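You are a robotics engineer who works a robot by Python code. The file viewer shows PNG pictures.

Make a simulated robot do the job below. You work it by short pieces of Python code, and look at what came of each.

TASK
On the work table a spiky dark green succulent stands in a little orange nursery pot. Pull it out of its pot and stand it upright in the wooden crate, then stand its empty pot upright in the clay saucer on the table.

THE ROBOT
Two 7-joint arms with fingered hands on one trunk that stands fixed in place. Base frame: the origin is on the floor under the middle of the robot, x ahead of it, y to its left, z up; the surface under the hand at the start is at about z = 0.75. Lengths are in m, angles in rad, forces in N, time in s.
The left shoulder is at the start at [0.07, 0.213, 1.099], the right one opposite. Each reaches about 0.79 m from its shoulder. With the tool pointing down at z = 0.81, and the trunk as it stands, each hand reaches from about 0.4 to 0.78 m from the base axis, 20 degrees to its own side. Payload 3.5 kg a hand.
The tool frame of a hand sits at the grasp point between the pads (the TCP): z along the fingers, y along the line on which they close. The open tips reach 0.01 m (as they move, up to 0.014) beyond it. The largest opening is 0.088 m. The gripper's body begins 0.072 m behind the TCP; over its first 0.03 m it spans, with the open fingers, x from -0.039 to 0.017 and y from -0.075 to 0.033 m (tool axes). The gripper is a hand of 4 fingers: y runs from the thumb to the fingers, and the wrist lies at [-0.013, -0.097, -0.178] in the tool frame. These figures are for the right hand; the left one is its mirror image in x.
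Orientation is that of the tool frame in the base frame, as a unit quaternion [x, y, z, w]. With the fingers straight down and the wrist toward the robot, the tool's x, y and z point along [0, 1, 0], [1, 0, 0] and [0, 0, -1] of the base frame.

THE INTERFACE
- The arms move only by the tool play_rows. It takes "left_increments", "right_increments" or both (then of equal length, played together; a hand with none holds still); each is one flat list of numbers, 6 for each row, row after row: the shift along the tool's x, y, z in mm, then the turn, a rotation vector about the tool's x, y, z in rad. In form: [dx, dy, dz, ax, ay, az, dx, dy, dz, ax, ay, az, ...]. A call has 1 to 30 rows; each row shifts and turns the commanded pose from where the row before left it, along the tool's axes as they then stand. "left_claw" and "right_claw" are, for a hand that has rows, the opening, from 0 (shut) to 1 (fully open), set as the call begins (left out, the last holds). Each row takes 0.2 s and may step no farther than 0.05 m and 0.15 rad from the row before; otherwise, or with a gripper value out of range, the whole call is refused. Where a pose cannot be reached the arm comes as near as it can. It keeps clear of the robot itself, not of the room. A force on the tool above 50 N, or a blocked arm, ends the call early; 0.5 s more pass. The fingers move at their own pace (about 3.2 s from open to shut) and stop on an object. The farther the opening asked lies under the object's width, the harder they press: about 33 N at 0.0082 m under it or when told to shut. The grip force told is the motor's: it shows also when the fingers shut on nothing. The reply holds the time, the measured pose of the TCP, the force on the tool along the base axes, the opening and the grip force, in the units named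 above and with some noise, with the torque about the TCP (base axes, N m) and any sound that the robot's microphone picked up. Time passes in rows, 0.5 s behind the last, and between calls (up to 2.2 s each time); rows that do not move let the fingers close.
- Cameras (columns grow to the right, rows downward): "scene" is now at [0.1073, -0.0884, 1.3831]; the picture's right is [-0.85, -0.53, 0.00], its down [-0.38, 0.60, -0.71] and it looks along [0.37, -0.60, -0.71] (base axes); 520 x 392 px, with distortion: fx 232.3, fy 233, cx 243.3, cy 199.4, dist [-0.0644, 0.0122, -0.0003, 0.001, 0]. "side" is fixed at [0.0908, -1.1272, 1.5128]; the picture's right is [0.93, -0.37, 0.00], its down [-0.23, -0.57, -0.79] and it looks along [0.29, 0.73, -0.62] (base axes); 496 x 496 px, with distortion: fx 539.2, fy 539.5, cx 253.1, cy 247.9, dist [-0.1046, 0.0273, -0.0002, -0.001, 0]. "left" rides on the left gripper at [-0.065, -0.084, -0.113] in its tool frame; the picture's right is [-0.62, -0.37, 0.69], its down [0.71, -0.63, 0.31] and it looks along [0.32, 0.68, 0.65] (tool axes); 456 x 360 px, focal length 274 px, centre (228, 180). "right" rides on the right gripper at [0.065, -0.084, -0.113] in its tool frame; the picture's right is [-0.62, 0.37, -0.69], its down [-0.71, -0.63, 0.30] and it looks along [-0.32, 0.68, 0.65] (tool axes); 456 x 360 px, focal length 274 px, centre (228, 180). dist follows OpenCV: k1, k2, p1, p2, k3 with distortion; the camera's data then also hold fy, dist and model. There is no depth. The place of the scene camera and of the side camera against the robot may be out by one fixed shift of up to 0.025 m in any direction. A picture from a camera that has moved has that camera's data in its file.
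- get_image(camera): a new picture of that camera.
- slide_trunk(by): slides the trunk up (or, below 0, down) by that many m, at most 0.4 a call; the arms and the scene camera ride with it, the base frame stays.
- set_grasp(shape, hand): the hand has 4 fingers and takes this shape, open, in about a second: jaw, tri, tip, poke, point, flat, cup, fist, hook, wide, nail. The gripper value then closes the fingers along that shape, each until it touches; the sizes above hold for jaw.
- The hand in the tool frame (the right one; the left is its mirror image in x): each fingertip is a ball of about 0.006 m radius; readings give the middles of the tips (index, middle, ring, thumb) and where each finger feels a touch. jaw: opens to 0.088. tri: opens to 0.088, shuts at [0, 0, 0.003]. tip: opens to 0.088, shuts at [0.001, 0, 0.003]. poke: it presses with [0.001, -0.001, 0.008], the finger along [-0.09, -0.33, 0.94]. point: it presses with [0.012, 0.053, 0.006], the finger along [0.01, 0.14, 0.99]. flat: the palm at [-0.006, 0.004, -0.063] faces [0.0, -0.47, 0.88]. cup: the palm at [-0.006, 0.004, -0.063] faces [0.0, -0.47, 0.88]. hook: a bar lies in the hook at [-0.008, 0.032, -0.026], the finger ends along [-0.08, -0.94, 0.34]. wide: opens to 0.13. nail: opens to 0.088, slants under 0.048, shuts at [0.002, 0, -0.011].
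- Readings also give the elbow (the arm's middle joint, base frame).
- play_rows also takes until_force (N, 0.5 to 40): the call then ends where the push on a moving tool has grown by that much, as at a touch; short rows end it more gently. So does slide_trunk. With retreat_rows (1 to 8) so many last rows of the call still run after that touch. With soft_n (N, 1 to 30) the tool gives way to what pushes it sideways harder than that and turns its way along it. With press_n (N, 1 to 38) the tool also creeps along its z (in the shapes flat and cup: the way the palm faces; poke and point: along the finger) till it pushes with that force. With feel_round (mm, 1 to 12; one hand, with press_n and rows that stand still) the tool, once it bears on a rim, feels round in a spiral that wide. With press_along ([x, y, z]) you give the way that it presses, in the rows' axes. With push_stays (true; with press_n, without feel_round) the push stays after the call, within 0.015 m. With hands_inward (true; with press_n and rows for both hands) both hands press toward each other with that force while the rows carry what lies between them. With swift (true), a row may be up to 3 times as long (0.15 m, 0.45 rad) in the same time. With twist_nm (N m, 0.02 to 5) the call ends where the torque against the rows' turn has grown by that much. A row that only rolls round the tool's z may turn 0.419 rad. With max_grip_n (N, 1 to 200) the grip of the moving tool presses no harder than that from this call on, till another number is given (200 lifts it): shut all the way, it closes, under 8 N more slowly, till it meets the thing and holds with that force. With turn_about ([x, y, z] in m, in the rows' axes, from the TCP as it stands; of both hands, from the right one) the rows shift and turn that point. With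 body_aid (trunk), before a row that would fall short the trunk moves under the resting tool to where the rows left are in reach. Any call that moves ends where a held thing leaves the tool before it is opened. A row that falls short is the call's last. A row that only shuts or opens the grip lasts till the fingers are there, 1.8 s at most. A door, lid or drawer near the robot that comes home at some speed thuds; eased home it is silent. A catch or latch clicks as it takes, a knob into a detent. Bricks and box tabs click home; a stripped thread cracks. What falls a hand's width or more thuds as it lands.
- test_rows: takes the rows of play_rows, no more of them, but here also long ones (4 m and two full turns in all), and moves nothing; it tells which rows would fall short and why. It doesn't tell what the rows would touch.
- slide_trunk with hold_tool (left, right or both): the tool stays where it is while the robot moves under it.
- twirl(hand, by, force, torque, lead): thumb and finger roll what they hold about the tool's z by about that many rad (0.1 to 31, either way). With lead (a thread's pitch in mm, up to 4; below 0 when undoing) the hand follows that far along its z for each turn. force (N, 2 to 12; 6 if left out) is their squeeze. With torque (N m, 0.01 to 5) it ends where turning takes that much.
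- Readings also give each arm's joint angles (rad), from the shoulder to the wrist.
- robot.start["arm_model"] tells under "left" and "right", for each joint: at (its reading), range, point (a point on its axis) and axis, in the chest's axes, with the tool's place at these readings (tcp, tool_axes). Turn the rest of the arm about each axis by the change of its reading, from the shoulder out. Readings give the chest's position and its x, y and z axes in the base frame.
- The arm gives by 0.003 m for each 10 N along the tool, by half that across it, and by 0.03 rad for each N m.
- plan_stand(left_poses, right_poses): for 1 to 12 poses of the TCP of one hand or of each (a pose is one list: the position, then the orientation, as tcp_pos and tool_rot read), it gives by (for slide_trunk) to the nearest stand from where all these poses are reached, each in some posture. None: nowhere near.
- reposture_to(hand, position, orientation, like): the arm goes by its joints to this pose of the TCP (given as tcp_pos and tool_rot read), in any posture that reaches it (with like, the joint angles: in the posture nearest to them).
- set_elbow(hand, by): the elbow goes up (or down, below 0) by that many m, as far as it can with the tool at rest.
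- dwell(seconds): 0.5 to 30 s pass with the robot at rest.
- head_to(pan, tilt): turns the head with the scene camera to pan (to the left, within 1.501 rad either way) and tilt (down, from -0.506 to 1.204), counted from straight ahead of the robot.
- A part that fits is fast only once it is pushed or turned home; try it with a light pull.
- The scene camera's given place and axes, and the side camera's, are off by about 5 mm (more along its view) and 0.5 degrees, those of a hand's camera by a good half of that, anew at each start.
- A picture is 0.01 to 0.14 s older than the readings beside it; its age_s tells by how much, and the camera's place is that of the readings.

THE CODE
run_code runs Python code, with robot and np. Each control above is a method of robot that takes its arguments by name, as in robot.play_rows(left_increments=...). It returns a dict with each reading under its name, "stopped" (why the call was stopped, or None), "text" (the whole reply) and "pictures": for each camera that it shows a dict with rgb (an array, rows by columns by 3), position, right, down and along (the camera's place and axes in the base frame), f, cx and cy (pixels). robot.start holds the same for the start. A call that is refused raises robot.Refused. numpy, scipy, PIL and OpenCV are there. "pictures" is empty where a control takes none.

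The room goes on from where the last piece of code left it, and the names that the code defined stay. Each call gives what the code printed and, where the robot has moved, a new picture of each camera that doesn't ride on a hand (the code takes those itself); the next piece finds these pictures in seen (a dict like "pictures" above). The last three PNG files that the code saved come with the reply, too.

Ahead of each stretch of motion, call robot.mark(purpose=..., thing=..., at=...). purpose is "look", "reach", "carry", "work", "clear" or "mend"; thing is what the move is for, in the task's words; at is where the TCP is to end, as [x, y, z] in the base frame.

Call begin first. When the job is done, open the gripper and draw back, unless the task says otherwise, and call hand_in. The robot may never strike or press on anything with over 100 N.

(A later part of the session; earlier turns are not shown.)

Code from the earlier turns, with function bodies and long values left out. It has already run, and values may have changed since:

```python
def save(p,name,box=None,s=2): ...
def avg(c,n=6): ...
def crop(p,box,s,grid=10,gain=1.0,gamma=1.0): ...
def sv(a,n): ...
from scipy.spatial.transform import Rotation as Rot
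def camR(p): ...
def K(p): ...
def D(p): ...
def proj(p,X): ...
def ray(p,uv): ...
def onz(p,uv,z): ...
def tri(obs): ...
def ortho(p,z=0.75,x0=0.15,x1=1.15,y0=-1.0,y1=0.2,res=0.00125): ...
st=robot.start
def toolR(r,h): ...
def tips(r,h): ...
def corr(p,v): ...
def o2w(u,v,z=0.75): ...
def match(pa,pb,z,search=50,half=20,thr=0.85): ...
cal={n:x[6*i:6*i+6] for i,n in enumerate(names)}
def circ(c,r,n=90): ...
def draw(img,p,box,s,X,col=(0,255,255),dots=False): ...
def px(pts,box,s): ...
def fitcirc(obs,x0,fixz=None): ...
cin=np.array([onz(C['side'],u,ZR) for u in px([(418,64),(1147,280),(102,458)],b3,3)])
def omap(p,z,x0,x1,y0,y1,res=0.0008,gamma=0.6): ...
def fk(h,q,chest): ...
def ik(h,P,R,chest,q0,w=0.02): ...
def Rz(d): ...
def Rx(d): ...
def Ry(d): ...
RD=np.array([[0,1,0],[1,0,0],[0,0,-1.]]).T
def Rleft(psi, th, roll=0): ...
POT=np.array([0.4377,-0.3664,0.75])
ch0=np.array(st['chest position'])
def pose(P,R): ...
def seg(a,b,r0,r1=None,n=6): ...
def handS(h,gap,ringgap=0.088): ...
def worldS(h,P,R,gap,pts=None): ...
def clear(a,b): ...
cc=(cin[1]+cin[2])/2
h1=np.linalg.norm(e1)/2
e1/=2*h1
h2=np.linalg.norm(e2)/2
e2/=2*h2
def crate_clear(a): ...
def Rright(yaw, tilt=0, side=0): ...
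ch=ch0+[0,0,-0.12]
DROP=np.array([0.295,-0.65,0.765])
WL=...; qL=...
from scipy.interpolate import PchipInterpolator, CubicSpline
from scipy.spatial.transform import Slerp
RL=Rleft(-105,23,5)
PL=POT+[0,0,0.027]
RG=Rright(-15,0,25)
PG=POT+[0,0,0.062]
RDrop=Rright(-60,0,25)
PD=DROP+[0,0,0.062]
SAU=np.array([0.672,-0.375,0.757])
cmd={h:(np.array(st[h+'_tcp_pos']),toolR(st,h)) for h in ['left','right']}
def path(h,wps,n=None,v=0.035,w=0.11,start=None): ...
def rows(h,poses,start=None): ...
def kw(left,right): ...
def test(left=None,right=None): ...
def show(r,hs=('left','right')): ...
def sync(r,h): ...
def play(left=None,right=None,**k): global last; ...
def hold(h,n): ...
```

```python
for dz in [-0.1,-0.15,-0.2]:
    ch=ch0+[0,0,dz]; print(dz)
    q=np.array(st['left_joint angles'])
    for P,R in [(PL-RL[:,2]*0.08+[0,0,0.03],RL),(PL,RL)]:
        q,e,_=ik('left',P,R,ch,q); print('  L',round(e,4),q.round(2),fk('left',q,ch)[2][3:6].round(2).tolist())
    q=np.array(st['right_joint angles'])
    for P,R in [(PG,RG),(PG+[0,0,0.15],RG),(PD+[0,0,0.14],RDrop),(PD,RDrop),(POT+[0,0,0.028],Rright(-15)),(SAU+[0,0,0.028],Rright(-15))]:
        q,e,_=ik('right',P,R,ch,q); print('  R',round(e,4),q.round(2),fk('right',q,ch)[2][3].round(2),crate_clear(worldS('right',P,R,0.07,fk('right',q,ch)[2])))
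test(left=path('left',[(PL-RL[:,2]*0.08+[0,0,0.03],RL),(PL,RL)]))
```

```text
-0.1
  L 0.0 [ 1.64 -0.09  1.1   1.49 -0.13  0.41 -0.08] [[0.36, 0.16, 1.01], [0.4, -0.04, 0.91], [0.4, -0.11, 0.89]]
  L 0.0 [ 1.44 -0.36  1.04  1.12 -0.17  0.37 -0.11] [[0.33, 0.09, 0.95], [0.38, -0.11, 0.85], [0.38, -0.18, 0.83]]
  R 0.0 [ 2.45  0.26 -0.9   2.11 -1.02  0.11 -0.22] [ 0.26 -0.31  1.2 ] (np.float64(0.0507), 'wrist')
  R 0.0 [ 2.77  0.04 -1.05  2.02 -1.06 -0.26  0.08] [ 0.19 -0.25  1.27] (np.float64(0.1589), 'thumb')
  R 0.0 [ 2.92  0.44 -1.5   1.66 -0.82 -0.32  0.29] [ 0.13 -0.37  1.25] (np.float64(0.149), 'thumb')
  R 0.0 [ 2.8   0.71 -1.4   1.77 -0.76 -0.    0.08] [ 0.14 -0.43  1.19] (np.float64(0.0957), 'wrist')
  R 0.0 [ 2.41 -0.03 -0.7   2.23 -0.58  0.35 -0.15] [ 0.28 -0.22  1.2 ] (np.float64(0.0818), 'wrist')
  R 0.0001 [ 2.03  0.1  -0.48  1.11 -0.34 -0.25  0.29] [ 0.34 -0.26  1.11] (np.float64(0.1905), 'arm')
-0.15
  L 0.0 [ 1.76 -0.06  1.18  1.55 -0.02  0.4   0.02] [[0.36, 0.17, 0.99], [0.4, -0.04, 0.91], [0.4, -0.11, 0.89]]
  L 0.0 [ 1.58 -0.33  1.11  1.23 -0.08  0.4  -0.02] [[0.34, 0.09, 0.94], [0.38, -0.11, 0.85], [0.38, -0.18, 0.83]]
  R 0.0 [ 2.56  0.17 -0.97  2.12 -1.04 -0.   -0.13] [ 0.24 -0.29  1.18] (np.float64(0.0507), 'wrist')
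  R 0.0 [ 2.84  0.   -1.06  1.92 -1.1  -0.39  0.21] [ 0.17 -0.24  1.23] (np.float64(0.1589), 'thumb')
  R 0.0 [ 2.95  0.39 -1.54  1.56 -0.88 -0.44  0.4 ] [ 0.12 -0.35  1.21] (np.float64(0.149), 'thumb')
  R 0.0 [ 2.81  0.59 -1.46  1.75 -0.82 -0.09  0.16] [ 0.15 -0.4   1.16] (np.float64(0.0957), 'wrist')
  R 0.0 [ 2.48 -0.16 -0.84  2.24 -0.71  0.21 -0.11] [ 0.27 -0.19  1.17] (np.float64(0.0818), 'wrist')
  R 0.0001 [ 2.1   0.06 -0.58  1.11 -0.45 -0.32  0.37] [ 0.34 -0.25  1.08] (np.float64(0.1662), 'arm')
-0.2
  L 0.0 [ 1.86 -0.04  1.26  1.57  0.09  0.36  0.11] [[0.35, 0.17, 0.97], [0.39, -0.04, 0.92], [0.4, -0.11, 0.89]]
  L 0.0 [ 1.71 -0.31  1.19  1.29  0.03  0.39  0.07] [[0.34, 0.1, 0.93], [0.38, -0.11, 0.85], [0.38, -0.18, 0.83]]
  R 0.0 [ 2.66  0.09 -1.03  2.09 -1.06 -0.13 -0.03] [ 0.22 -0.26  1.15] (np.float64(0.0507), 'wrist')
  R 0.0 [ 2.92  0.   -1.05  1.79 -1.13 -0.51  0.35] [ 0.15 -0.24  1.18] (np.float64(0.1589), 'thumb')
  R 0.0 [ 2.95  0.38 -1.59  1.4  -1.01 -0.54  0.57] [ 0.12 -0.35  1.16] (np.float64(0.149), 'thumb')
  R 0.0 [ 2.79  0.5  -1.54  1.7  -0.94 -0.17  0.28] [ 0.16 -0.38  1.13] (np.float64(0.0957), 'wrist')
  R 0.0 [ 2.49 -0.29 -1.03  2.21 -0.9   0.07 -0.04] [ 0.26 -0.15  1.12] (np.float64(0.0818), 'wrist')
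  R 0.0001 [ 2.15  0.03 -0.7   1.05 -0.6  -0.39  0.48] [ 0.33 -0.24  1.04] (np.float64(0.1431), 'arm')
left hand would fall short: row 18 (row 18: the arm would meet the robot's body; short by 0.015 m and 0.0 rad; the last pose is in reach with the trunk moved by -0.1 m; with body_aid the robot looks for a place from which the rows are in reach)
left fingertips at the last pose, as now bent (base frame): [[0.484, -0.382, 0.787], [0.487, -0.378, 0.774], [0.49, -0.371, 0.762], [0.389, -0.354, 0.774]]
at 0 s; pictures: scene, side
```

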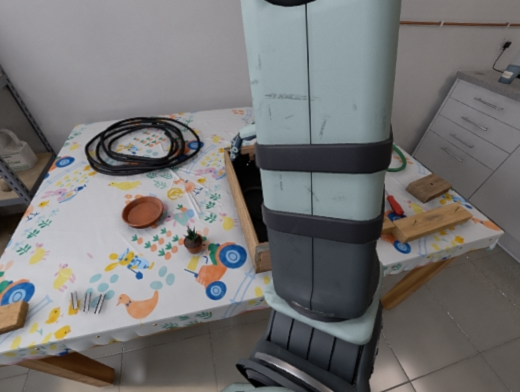

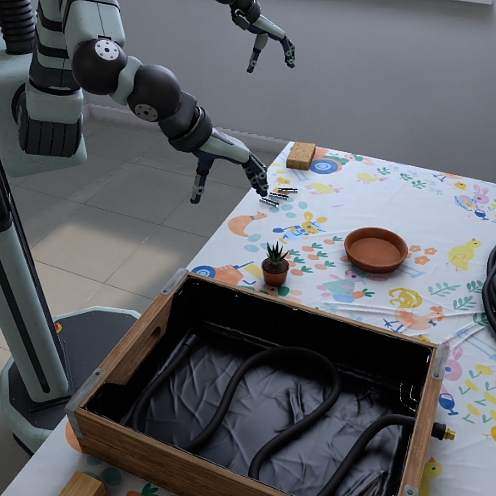

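```python
robot.mark(purpose='reach',thing='orange nursery pot',at=[float(a) for a in PL])
r=robot.slide_trunk(by=-0.13)
r=robot.set_grasp(shape='tri',hand='left')
r=robot.set_grasp(shape='tri',hand='right'); last=r
print(r['text'])
sync(r,'left');sync(r,'right')
PLa=PL-RL[:,2]*0.06+[0,0,0.008]
PGa=PG-RG[:,2]*0.03+[0,0,0.035]
pl=path('left',[(PL-RL[:,2]*0.16+[0.02,0,0.03],RL),(PLa,RL)])
pr=path('right',[(PGa+[-0.03,-0.03,0.04],RG),(PGa,RG)],n=len(pl))
print(len(pl))
test(left=pl+path('left',[(PL,RL)],start=pl[-1],n=4),right=pr+[pr[-1]]*4+path('right',[(PG,RG)],start=pr[-1],n=4))
for a,b in zip(pl,pr): print(a[0],b[0],*clear(worldS('left',*a,0.088),worldS('right',*b,0.088)),*crate_clear(worldS('right',*b,0.088)))
```

```text
clock: 4.0
left_tcp_pos: [0.5634, -0.0384, 0.9454]
left_tool_rot: [0.706, 0.708, 0.0, -0.002]
left_contact_force: [0.2, 0.2, -0.2]
left_wrist_torque: [-0.03, -0.03, 0.03]
left_finger_gap: 0.0863
left_finger_force: 0.0
left_shape: tri
left_fingertips: [[-0.0075, 0.0495, 0.0026], [0.0074, 0.0497, 0.0024], [0.0211, -0.0062, -0.0461], [0.0, -0.0504, 0.0017]]
left_joint angles: [2.452, -0.134, 0.96, 1.274, 1.009, -0.401, -0.119]
left_elbow: [0.2671, 0.151, 1.1821]
right_tcp_pos: [0.3068, -0.4705, 0.928]
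right_tool_rot: [0.708, 0.707, 0.0, -0.001]
right_contact_force: [0.7, 0.0, -0.2]
right_wrist_torque: [0.06, 0.01, 0.01]
right_finger_gap: 0.0867
right_finger_force: 0.1
right_shape: tri
right_fingertips: [[0.0075, 0.0493, 0.0017], [-0.0065, 0.0506, 0.0036], [-0.0212, -0.0054, -0.044], [0.0001, -0.0494, 0.0016]]
right_joint angles: [2.836, 0.075, -1.473, 2.1, -1.112, -0.452, -0.681]
right_elbow: [0.1603, -0.2643, 1.2465]
trunk travel left (down, up): [-0.532, 0.308]
chest position: [0.0017, -0.0019, 0.9706]
chest axes: [[1.0, 0.0, -0.0024], [0.0, 1.0, 0.0016], [0.0024, -0.0016, 1.0]]
head pan, tilt: [-1.012, 0.782]
19
every row is in reach
left fingertips at the last pose, as now bent (base frame): [[0.481, -0.382, 0.788], [0.484, -0.378, 0.775], [0.443, -0.315, 0.776], [0.387, -0.353, 0.773]]
right fingertips at the last pose, as now bent (base frame): [[0.486, -0.371, 0.813], [0.484, -0.383, 0.807], [0.423, -0.4, 0.843], [0.389, -0.352, 0.811]]
[ 0.563  -0.0397  0.9454] [ 0.3083 -0.4698  0.928 ] 0.3356 cam cam 0.0543 ring
[ 0.5618 -0.044   0.9451] [ 0.3129 -0.4678  0.928 ] 0.3329 cam cam 0.0548 ring
[ 0.5594 -0.0519  0.9439] [ 0.3205 -0.4642  0.9278] 0.328 cam cam 0.0549 thumb
[ 0.5557 -0.0627  0.9412] [ 0.3293 -0.4597  0.9274] 0.3215 cam cam 0.0523 thumb
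[ 0.5512 -0.0749  0.9374] [ 0.3381 -0.455   0.9268] 0.3142 cam cam 0.0513 thumb
[ 0.5461 -0.0883  0.9325] [ 0.3466 -0.45    0.926 ] 0.3062 cam cam 0.0504 thumb
[ 0.5404 -0.1028  0.9267] [ 0.355  -0.4448  0.925 ] 0.2975 cam cam 0.0506 thumb
[ 0.5341 -0.1183  0.92  ] [ 0.3633 -0.4394  0.9238] 0.2882 cam cam 0.0526 thumb
[ 0.5274 -0.1347  0.9125] [ 0.3714 -0.4339  0.9224] 0.2783 cam cam 0.0563 thumb
[ 0.5202 -0.152   0.9044] [ 0.3794 -0.4281  0.9208] 0.2682 cam cam 0.0613 thumb
[ 0.5128 -0.1699  0.8957] [ 0.3872 -0.4223  0.919 ] 0.255 thumb index 0.0675 thumb
[ 0.505  -0.1883  0.8866] [ 0.3949 -0.4163  0.917 ] 0.2304 index index 0.0746 thumb
[ 0.4971 -0.2072  0.8771] [ 0.4026 -0.4102  0.9148] 0.2026 index index 0.0823 thumb
[ 0.4889 -0.2266  0.8673] [ 0.41   -0.4038  0.9109] 0.1739 index index 0.0892 thumb
[ 0.4793 -0.2485  0.8539] [ 0.4172 -0.397   0.9029] 0.1429 index index 0.0951 thumb
[ 0.4681 -0.2732  0.8368] [ 0.4242 -0.3898  0.8921] 0.1105 index index 0.1005 thumb
[ 0.4581 -0.2949  0.8211] [ 0.4299 -0.3837  0.8821] 0.085 index index 0.0957 wrist
[ 0.452  -0.3081  0.8115] [ 0.4333 -0.3799  0.8761] 0.072 index index 0.0928 wrist
[ 0.45   -0.3125  0.8084] [ 0.4344 -0.3786  0.8742] 0.0683 index index 0.092 wrist
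at 4 s; pictures: scene, side
```

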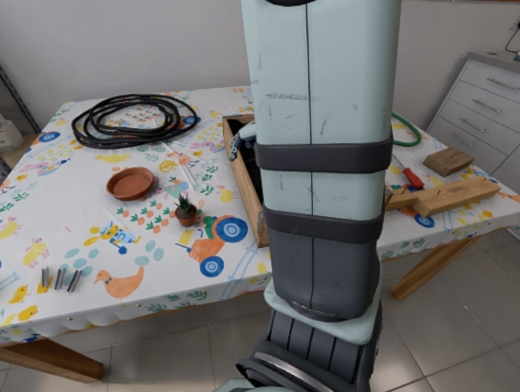

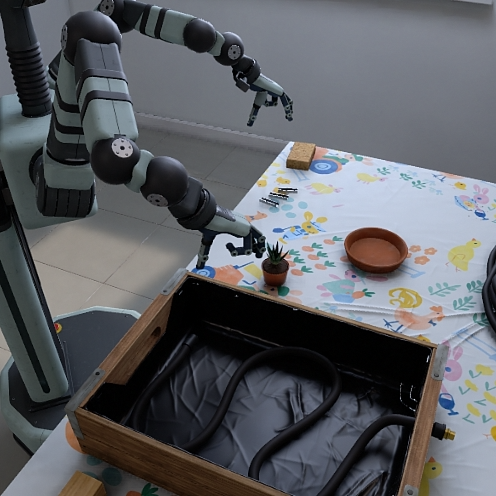

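```python
def cam(c,n=4): return corr(avg(c,n),cal[c])
S1=cam('side');R1=cam('right')
bx=(185,200,300,295)
a=crop(S1,bx,9,gamma=0.7); draw(a,S1,bx,9,tips(last,'right'),dots=True); sv(a,'a.png')
bx=(235,70,310,135)
a=crop(S1,bx,12,gamma=0.7); draw(a,S1,bx,12,tips(last,'left'),dots=True)
P,R=cmd['left']
for zz in [0,-0.02,-0.04,-0.06]: draw(a,S1,bx,12,P+np.array([[0.025,-0.02,zz],[0.025,0.04,zz]])@R.T,(255,255,0))
for yy in [-0.02,0,0.02,0.04]: draw(a,S1,bx,12,P+np.array([[0.025,yy,0],[0.025,yy,-0.06]])@R.T,(255,255,0))
sv(a,'b.png')
bx=(0,0,456,360)
a=crop(R1,bx,2.4,grid=20,gamma=0.8); draw(a,R1,bx,2.4,circ(POT+[0,0,0.0387],0.0284)); sv(a,'c.png')
```

```text
at 4 s; pictures: a.png, b.png, c.png
```

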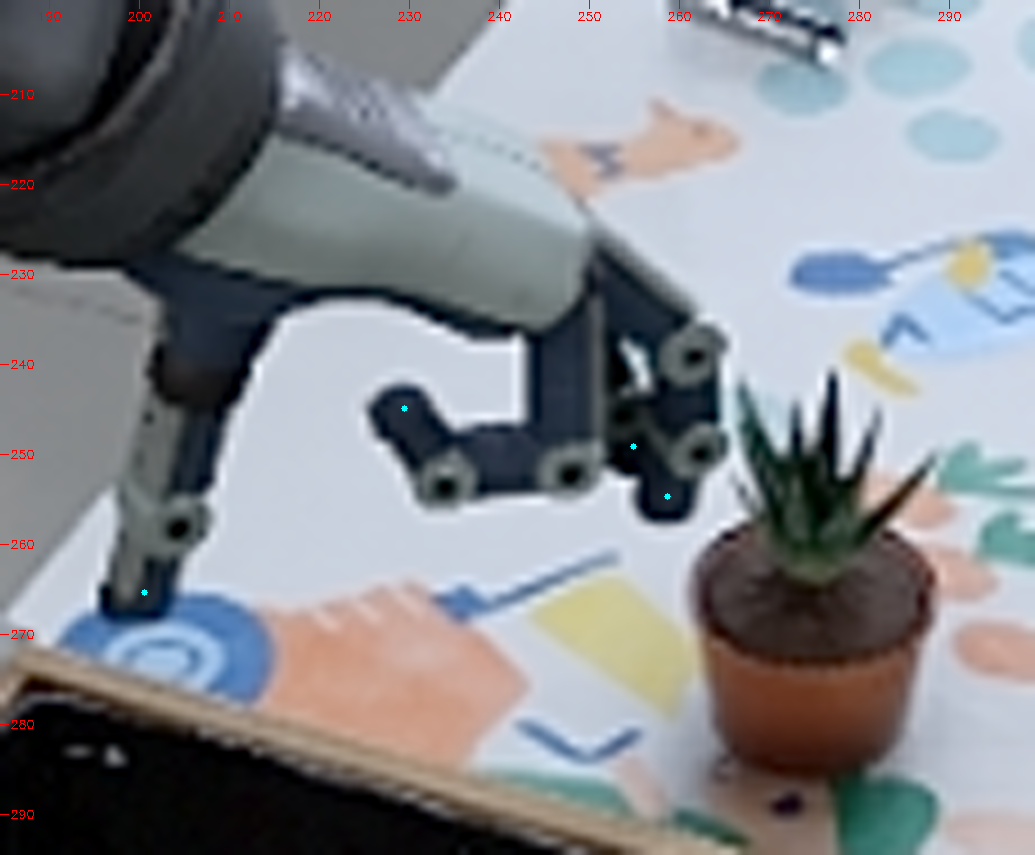

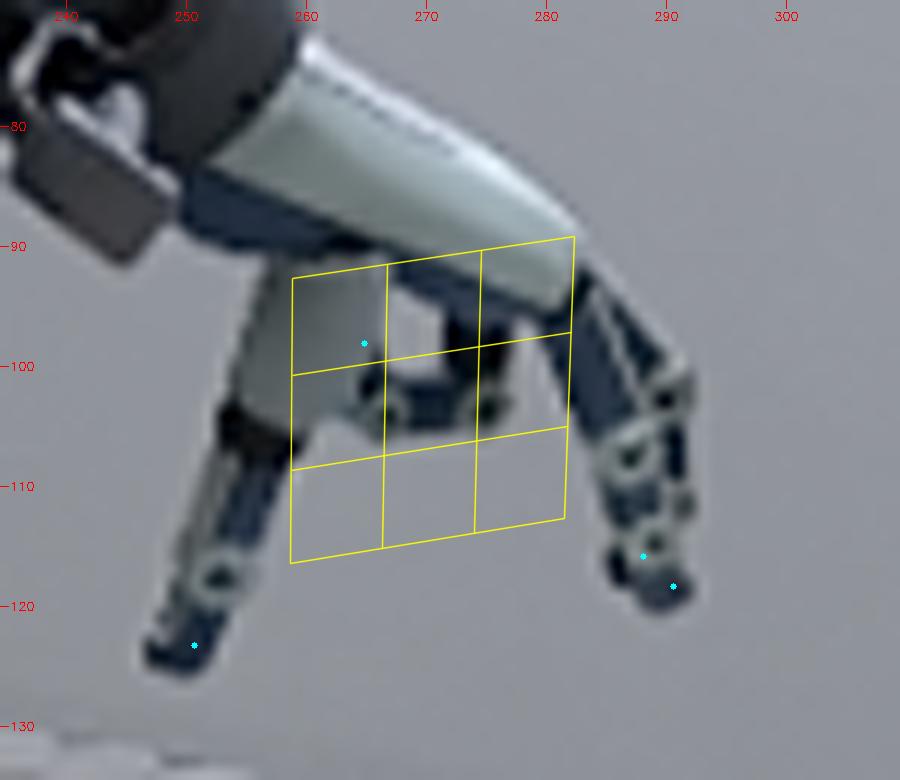

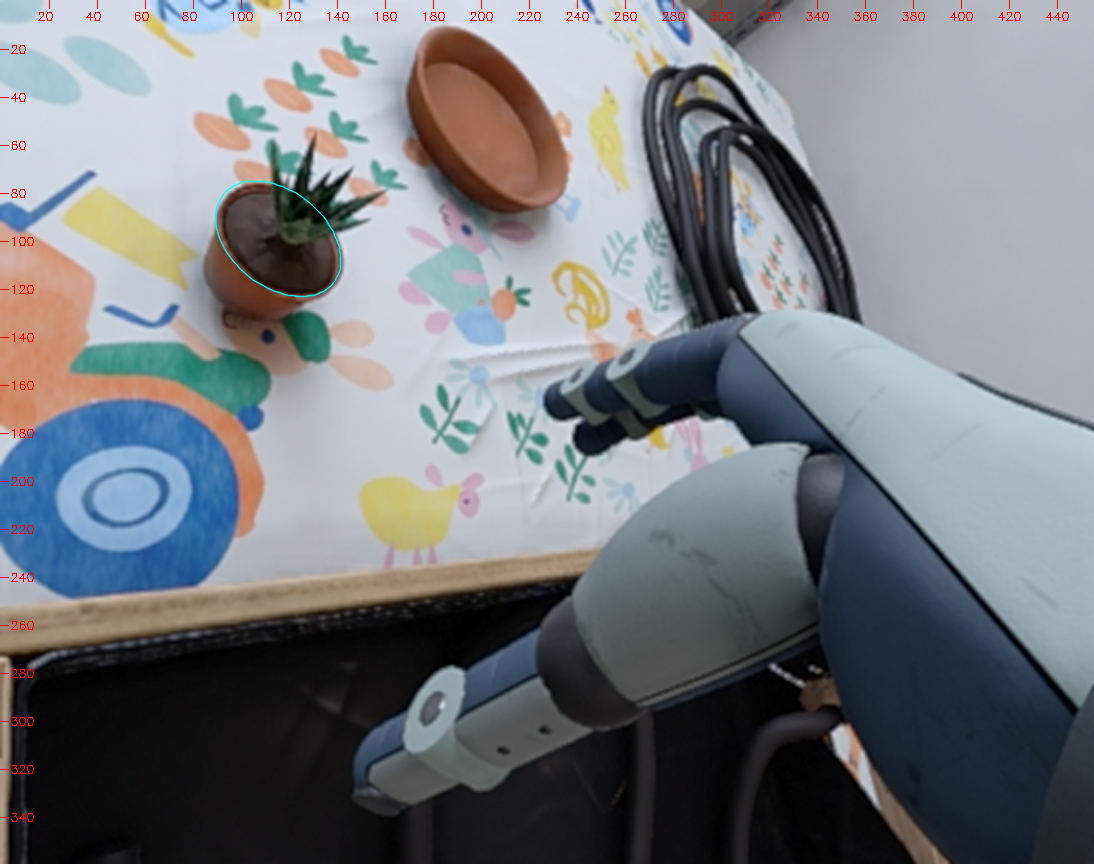

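```python
def handS(h,gap):
    g=gap/2+0.006; Ls=[];nm=[]
    def add(n,s): Ls.append(s); nm.extend([n]*len(s))
    for n,xt,xb in [('index',0.0075,0.010),('middle',-0.007,-0.009)]:
        pip=[(xt+xb)/2,0.014+g*0.8,-0.032]; dip=[xt,g+0.008,-0.01]
        add(n,seg([xt,g,0.002],dip,0.006,0.007,3));add(n,seg(dip,pip,0.007,0.008,4)); add(n,seg(pip,[xb,0.025,-0.066],0.008,0.010))
    add('ring',seg([-0.021,-0.006,-0.045],[-0.022,0,-0.031],0.006,n=3));add('ring',seg([-0.022,0,-0.031],[-0.024,0.021,-0.028],0.007));add('ring',seg([-0.024,0.021,-0.028],[-0.028,0.022,-0.066],0.007,0.009))
    add('thumb',seg([0,-g,0.002],[0,-0.018-g*0.45,-0.045],0.007,0.011)); add('thumb',seg([0,-0.018-g*0.45,-0.045],[0,-0.03,-0.08],0.012,0.017))
    for xx in [0.003,-0.024]: add('palm',seg([xx,0.018,-0.072],[xx,-0.04,-0.105],0.013,0.018))
    add('wrist',seg([-0.013,-0.052,-0.118],[-0.013,-0.097,-0.178],0.036,0.047))
    add('cam',seg([0.069,-0.092,-0.121],[0.0,-0.07,-0.14],0.027,0.015))
    A=np.vstack(Ls)
    if h=='left': A[:,0]*=-1
    return A,nm
RL=Rleft(-105,25,0);PL=POT+[0,0,0.0235]
RG=Rright(-15,0,26)
PLa=PL-RL[:,2]*0.055+[0,0,0.004]
PGa=PG-RG[:,2]*0.025+[0,0,0.03]
pl=path('left',[(PL-RL[:,2]*0.16+[0.02,0,0.03],RL),(PLa,RL)])
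pr=path('right',[(PGa+[-0.03,-0.03,0.04],RG),(PGa,RG)],n=len(pl))
t=robot.test_rows(**kw(pl+path('left',[(PL,RL)],start=pl[-1],n=4),pr+[pr[-1]]*4+path('right',[(PG,RG)],start=pr[-1],n=4)))['text'];print(t)
print(clear(worldS('left',PL,RL,0.048),worldS('right',PG,RG,0.06)))
assert t.startswith('every row')
robot.mark(purpose='reach',thing='orange nursery pot',at=[float(a) for a in PL])
r=play(left=pl,right=pr,left_claw=0.88,right_claw=0.72)
L2,R2,S2=cam('left'),cam('right'),cam('side')
for p,n,h in [(L2,'a.png','left'),(R2,'b.png','right')]:
    a=crop(p,bx,2.4,grid=20,gamma=0.75); draw(a,p,bx,2.4,circ(POT+[0,0,0.0387],0.0284));draw(a,p,bx,2.4,circ(POT,0.0214)); draw(a,p,bx,2.4,np.vstack([tips(r,'left'),tips(r,'right'),PG]),dots=True); sv(a,n)
```

```text
every row is in reach
left fingertips at the last pose, as now bent (base frame): [[0.482, -0.382, 0.781], [0.484, -0.378, 0.768], [0.443, -0.315, 0.775], [0.387, -0.353, 0.774]]
right fingertips at the last pose, as now bent (base frame): [[0.486, -0.371, 0.813], [0.484, -0.383, 0.806], [0.422, -0.401, 0.842], [0.389, -0.352, 0.811]]
(np.float64(0.0111), 'index', 'index')
t 8.9 stopped None
left [ 0.449  -0.3178  0.8026] err mm [-1.6  0.5  1.9] rot 0.005 F [-0.1, 0.6, -0.5] gap 0.0764 grip 0.0
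right [ 0.4328 -0.376   0.8635] err mm [-2.1  1.  -1. ] rot 0.005 F [0.5, 0.7, 0.1] gap 0.0626 grip 0.0
at 9 s; pictures: scene, side, a.png, b.png
```

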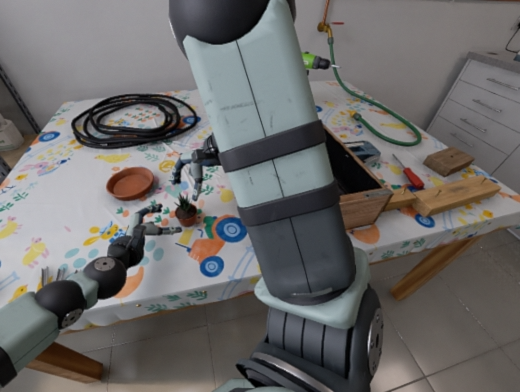

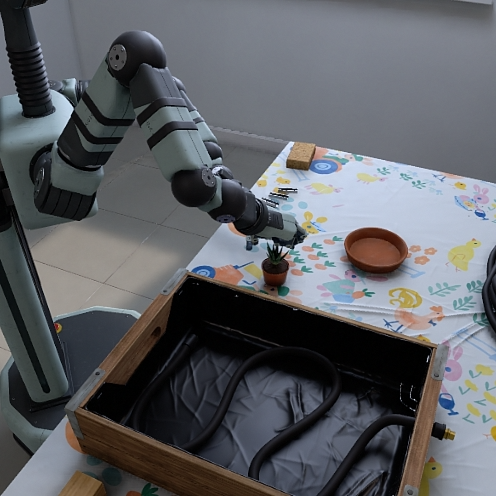

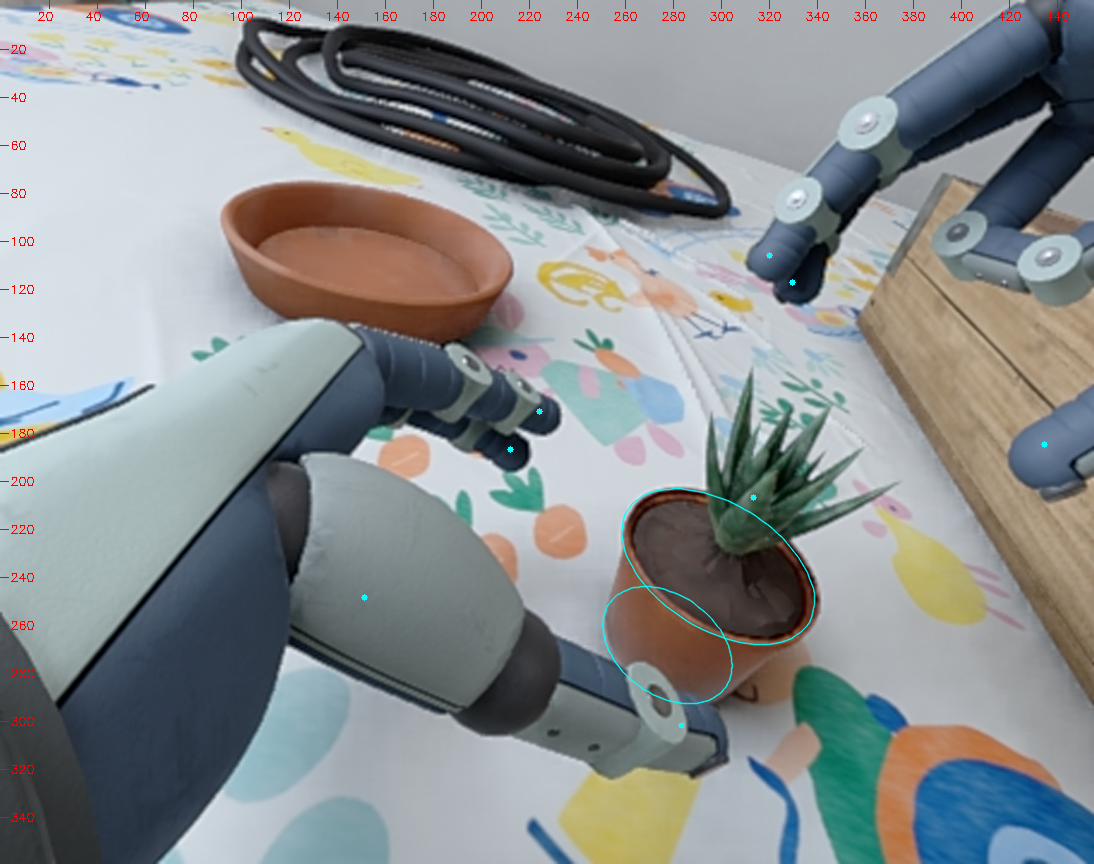

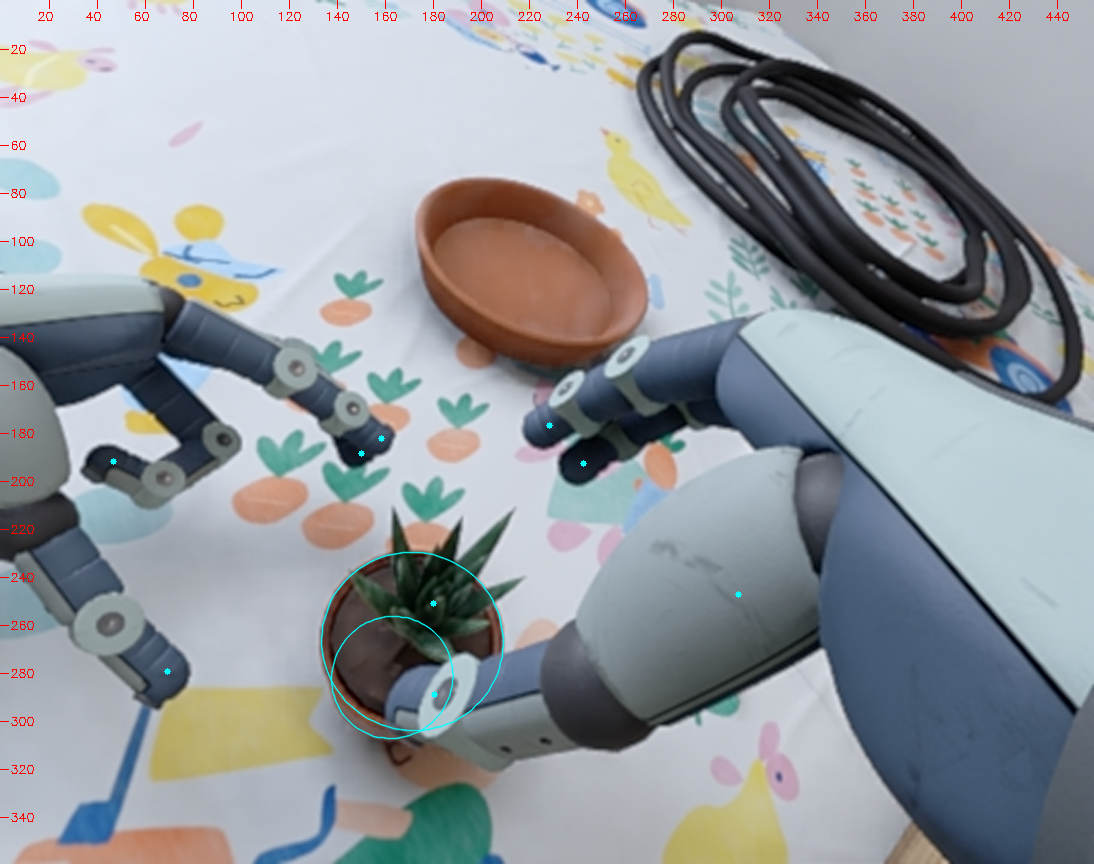

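```python
bL=(240,145,385,300);bRr=(120,200,230,320)
for p,n,b,s in [(L2,'a.png',bL,6.5),(R2,'b.png',bRr,8)]:
    a=crop(p,b,s,gamma=0.7)
    for z,rr in [(0.05,0.011),(0.06,0.015)]: draw(a,p,b,s,circ(POT+[0,0,z],rr),(255,255,0))
    draw(a,p,b,s,[POT+[0,0,z] for z in [0.04,0.05,0.06,0.07,0.08,0.09]],dots=True)
    sv(a,n)
print(robot.get_image(camera='side')['text'])
```

```text
taken
at 9 s; pictures: a.png, b.png
```

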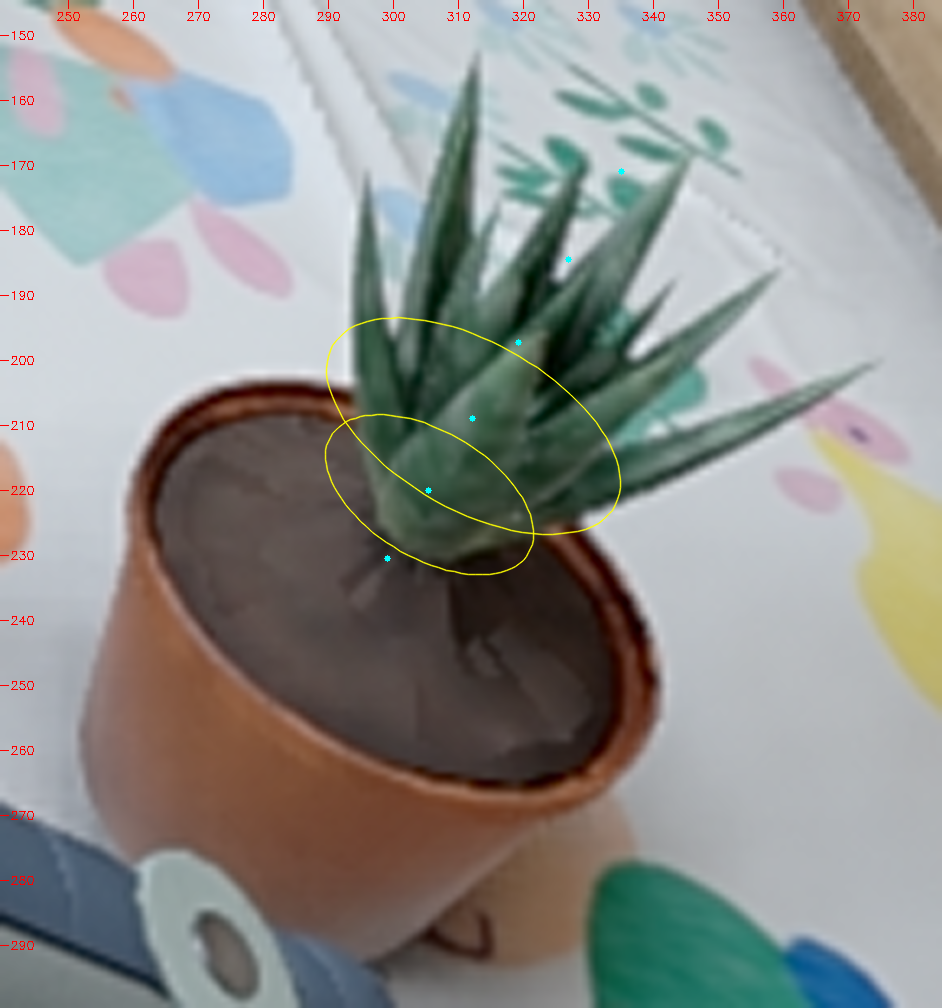

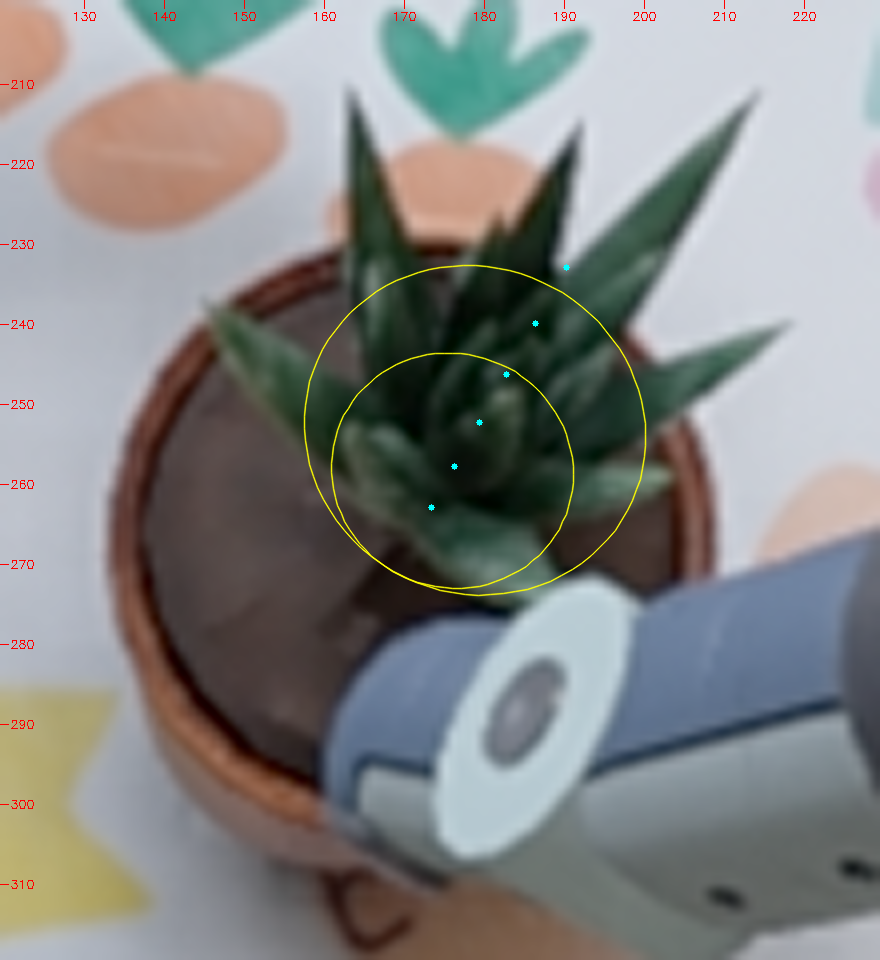

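```python
POT=np.array([0.4373,-0.3665,0.75])
sync(last,'left');sync(last,'right')
PL=POT+[0,0,0.0235]-RL[:,2]*0.001
PG=POT+[0,0,0.0555]-RG[:,2]*0.002
robot.mark(purpose='reach',thing='orange nursery pot',at=[float(a) for a in PL])
r=play(left=path('left',[(PL,RL)],n=7),right=path('right',[(PG+[0,0,0.025]-RG[:,2]*0.004,RG),(PG,RG)],n=7))
print(tips(r,'left'),tips(r,'right'))
L3,R3=cam('left',2),cam('right',2)
for p,n,h in [(L3,'a.png','left'),(R3,'b.png','right')]:
    a=crop(p,bx,2.4,grid=20,gamma=0.75); draw(a,p,bx,2.4,circ(POT+[0,0,0.0387],0.0284)); sv(a,n)
```

```text
t 11.4 stopped None
left [ 0.4387 -0.365   0.7737] err mm [ 1.2  0.6 -0.2] rot 0.004 F [0.4, 0.3, -0.2] gap 0.0764 grip 0.0
right [ 0.4382 -0.3662  0.8081] err mm [1.1 1.1 0.8] rot 0.007 F [0.2, -0.1, 0.5] gap 0.0626 grip 0.1
[[ 0.4809 -0.3824  0.7791]
 [ 0.4821 -0.3771  0.7657]
 [ 0.4459 -0.3144  0.774 ]
 [ 0.395  -0.3549  0.7727]] [[ 0.4766 -0.3683  0.8079]
 [ 0.4738 -0.3814  0.8009]
 [ 0.4227 -0.4024  0.8398]
 [ 0.4015 -0.3556  0.8074]]
at 11 s; pictures: scene, side, a.png, b.png
```

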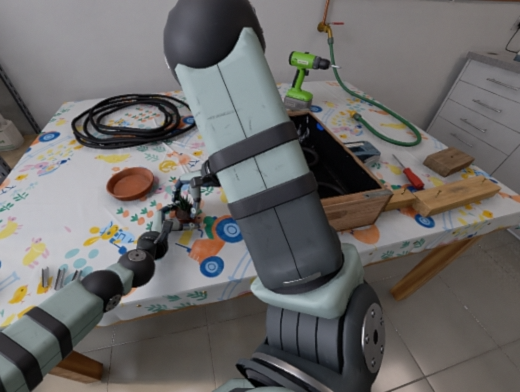

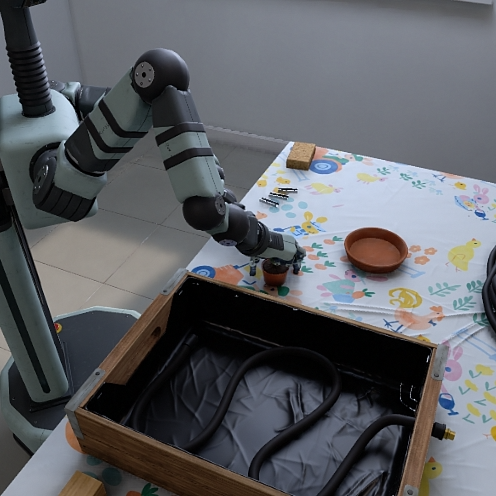

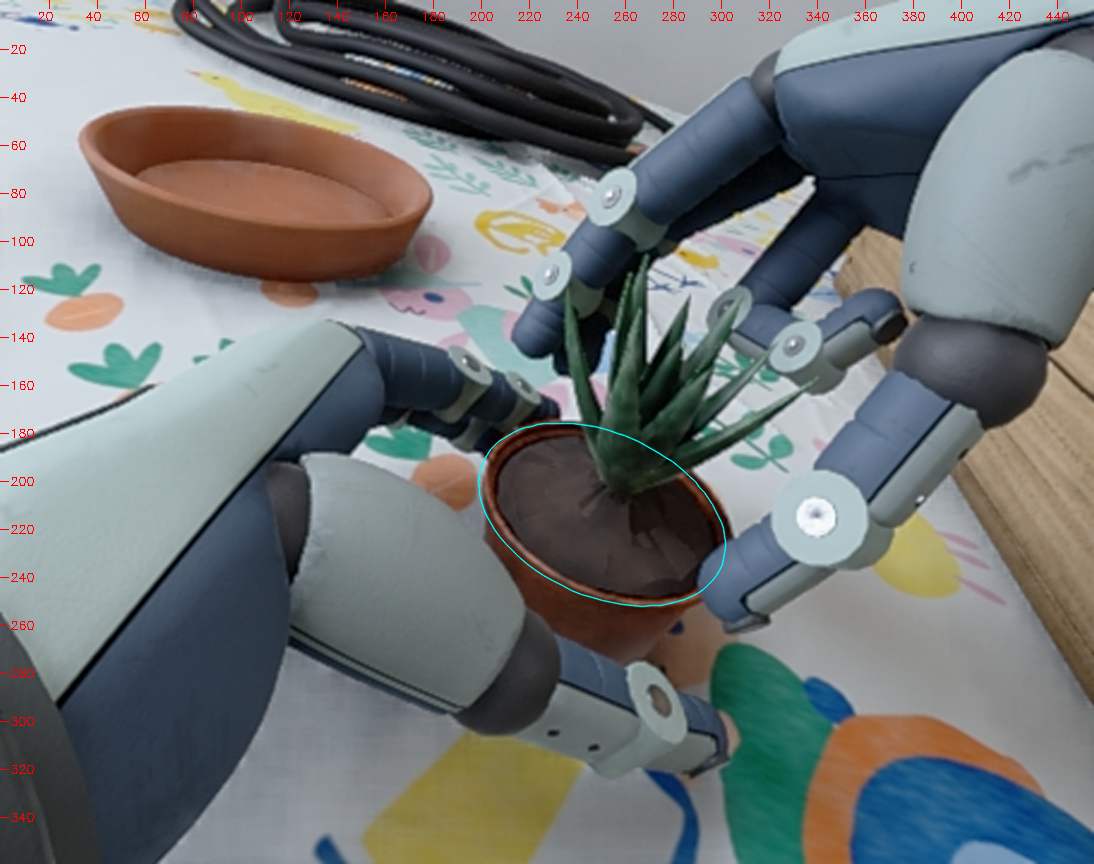

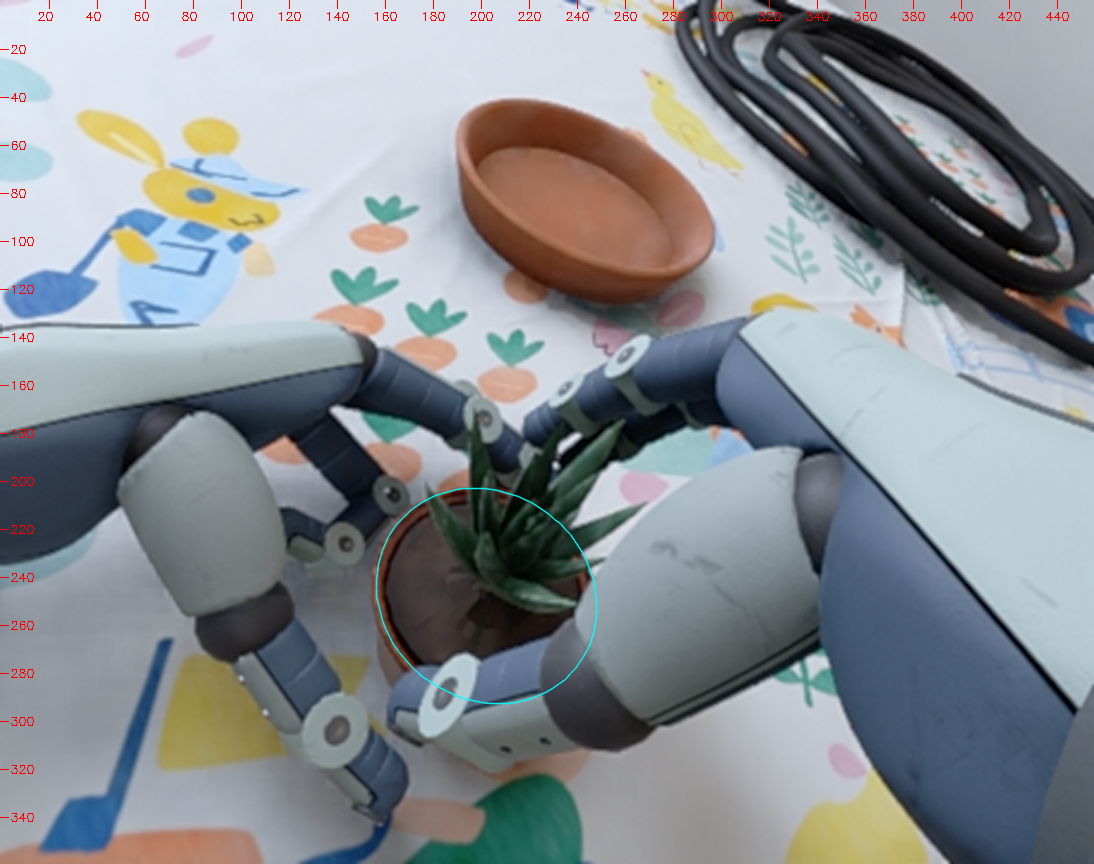

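```python
def shift(h,d,n=1): 
    P,R=cmd[h]; return [(P+np.array(d)*(i+1)/n,R) for i in range(n)]
r=play(left=shift('left',[-0.0015,-0.001,0])*7,left_claw=0,max_grip_n=8)
print(r['text'])
robot.mark(purpose='reach',thing='succulent',at=[float(a) for a in PG])
r=play(right=shift('right',[-0.0015,-0.001,-0.001])*9,right_claw=0,max_grip_n=8)
print(r['text'])
def hc(n=2,f=None):
    global Lc,Rc
    Lc,Rc=cam('left',n),cam('right',n)
    for p,nm in [(Lc,'a.png'),(Rc,'b.png')]:
        a=crop(p,bx,2.4,grid=20,gamma=0.75)
        if f: f(a,p)
        sv(a,nm)
hc(f=lambda a,p:draw(a,p,bx,2.4,circ(POT+[0,0,0.0387],0.0284)))
```

```text
t 13.3 stopped None
left [ 0.4368 -0.3659  0.7717] err mm [ 0.8  0.7 -2.2] rot 0.005 F [-0.3, -0.1, 0.5] gap 0.0459 grip 7.5
right [ 0.4382 -0.3663  0.808 ] err mm [1.1 1.  0.7] rot 0.007 F [0.1, -0.6, -0.3] gap 0.0626 grip 0.1
clock: 13.3
left_tcp_pos: [0.4368, -0.3659, 0.7717]
left_tool_rot: [0.67, 0.512, -0.425, 0.328]
left_contact_force: [-0.3, -0.1, 0.5]
left_mean force: [-0.07, 0.0, 0.18]
left_wrist_torque: [-0.01, 0.05, 0.01]
left_finger_gap: 0.0459
left_finger_force: 7.5
left_shape: tri
left_fingertips: [[-0.0074, 0.0311, 0.0042], [0.0076, 0.0285, 0.0031], [0.0209, -0.006, -0.0492], [0.0002, -0.0293, 0.0027]]
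left_touch: [[-0.0081, 0.0268, 0.0039], [0.0065, 0.0233, 0.004], -, [-0.0004, -0.0246, 0.0018]]
left_joint angles: [1.534, -0.328, 1.159, 1.201, 0.023, 0.353, -0.023]
left_elbow: [0.338, 0.0909, 0.9473]
right_tcp_pos: [0.4382, -0.3663, 0.808]
right_tool_rot: [0.773, 0.593, 0.177, -0.14]
right_contact_force: [0.1, -0.6, -0.3]
right_mean force: [-0.04, -0.11, -0.01]
right_wrist_torque: [0.0, 0.01, 0.02]
right_finger_gap: 0.0626
right_finger_force: 0.1
right_shape: tri
right_fingertips: [[0.0071, 0.0376, 0.0034], [-0.008, 0.0384, 0.0038], [-0.0211, -0.0058, -0.0456], [0.0003, -0.0382, 0.0012]]
right_joint angles: [2.487, 0.201, -0.97, 2.114, -1.087, 0.052, -0.166]
right_elbow: [0.2563, -0.2944, 1.1835]
left joints allow a turn about the tool's z of: [0.698, -0.524]
trunk travel left (down, up): [-0.532, 0.308]
chest position: [0.0038, -0.001, 0.9702]
chest axes: [[1.0, 0.0, -0.003], [0.0, 1.0, 0.0021], [0.003, -0.0021, 1.0]]
head pan, tilt: [-1.012, 0.782]
t 15.6 stopped None
left [ 0.4367 -0.3659  0.7717] err mm [ 0.7  0.7 -2.2] rot 0.004 F [-0.7, 0.7, 0.3] gap 0.044 grip 8.4
right [ 0.4372 -0.3677  0.8073] err mm [1.6 0.6 1. ] rot 0.007 F [0.2, -0.1, -0.3] gap 0.0218 grip 3.9
clock: 15.6
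left_tcp_pos: [0.4367, -0.3659, 0.7717]
left_tool_rot: [0.67, 0.512, -0.426, 0.328]
left_contact_force: [-0.7, 0.7, 0.3]
left_mean force: [-0.21, 0.16, 0.13]
left_wrist_torque: [-0.07, -0.03, -0.01]
left_finger_gap: 0.044
left_finger_force: 8.4
left_shape: tri
left_fingertips: [[-0.0074, 0.0301, 0.0032], [0.0069, 0.0273, 0.0044], [0.0214, -0.0039, -0.0559], [-0.0014, -0.0289, 0.0037]]
left_touch: [[-0.008, 0.0264, 0.0031], [0.0063, 0.0226, 0.0038], -, [-0.0015, -0.0256, 0.0013]]
left_joint angles: [1.534, -0.328, 1.159, 1.203, 0.021, 0.353, -0.023]
left_elbow: [0.338, 0.0909, 0.9473]
right_tcp_pos: [0.4372, -0.3677, 0.8073]
right_tool_rot: [0.773, 0.593, 0.177, -0.14]
right_contact_force: [0.2, -0.1, -0.3]
right_mean force: [0.32, -0.23, 0.0]
right_wrist_torque: [-0.02, -0.06, 0.02]
right_finger_gap: 0.0218
right_finger_force: 3.9
right_shape: tri
right_fingertips: [[0.0067, 0.019, 0.0034], [-0.0066, 0.0098, 0.003], [-0.0212, -0.0063, -0.047], [0.0002, -0.0172, 0.0017]]
right_touch: [[0.0083, 0.0273, -0.0284], [-0.0042, 0.0065, 0.0018], -, [0.0034, -0.0236, -0.0319]]
right_joint angles: [2.487, 0.206, -0.974, 2.115, -1.087, 0.052, -0.173]
right_elbow: [0.2587, -0.2963, 1.1847]
right joints allow a turn about the tool's z of: [4.363, -1.92]
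trunk travel left (down, up): [-0.532, 0.308]
chest position: [0.0039, -0.001, 0.9702]
chest axes: [[1.0, 0.0, -0.0031], [0.0, 1.0, 0.0021], [0.0031, -0.0021, 1.0]]
head pan, tilt: [-1.012, 0.782]
at 16 s; pictures: scene, side, a.png, b.png
```

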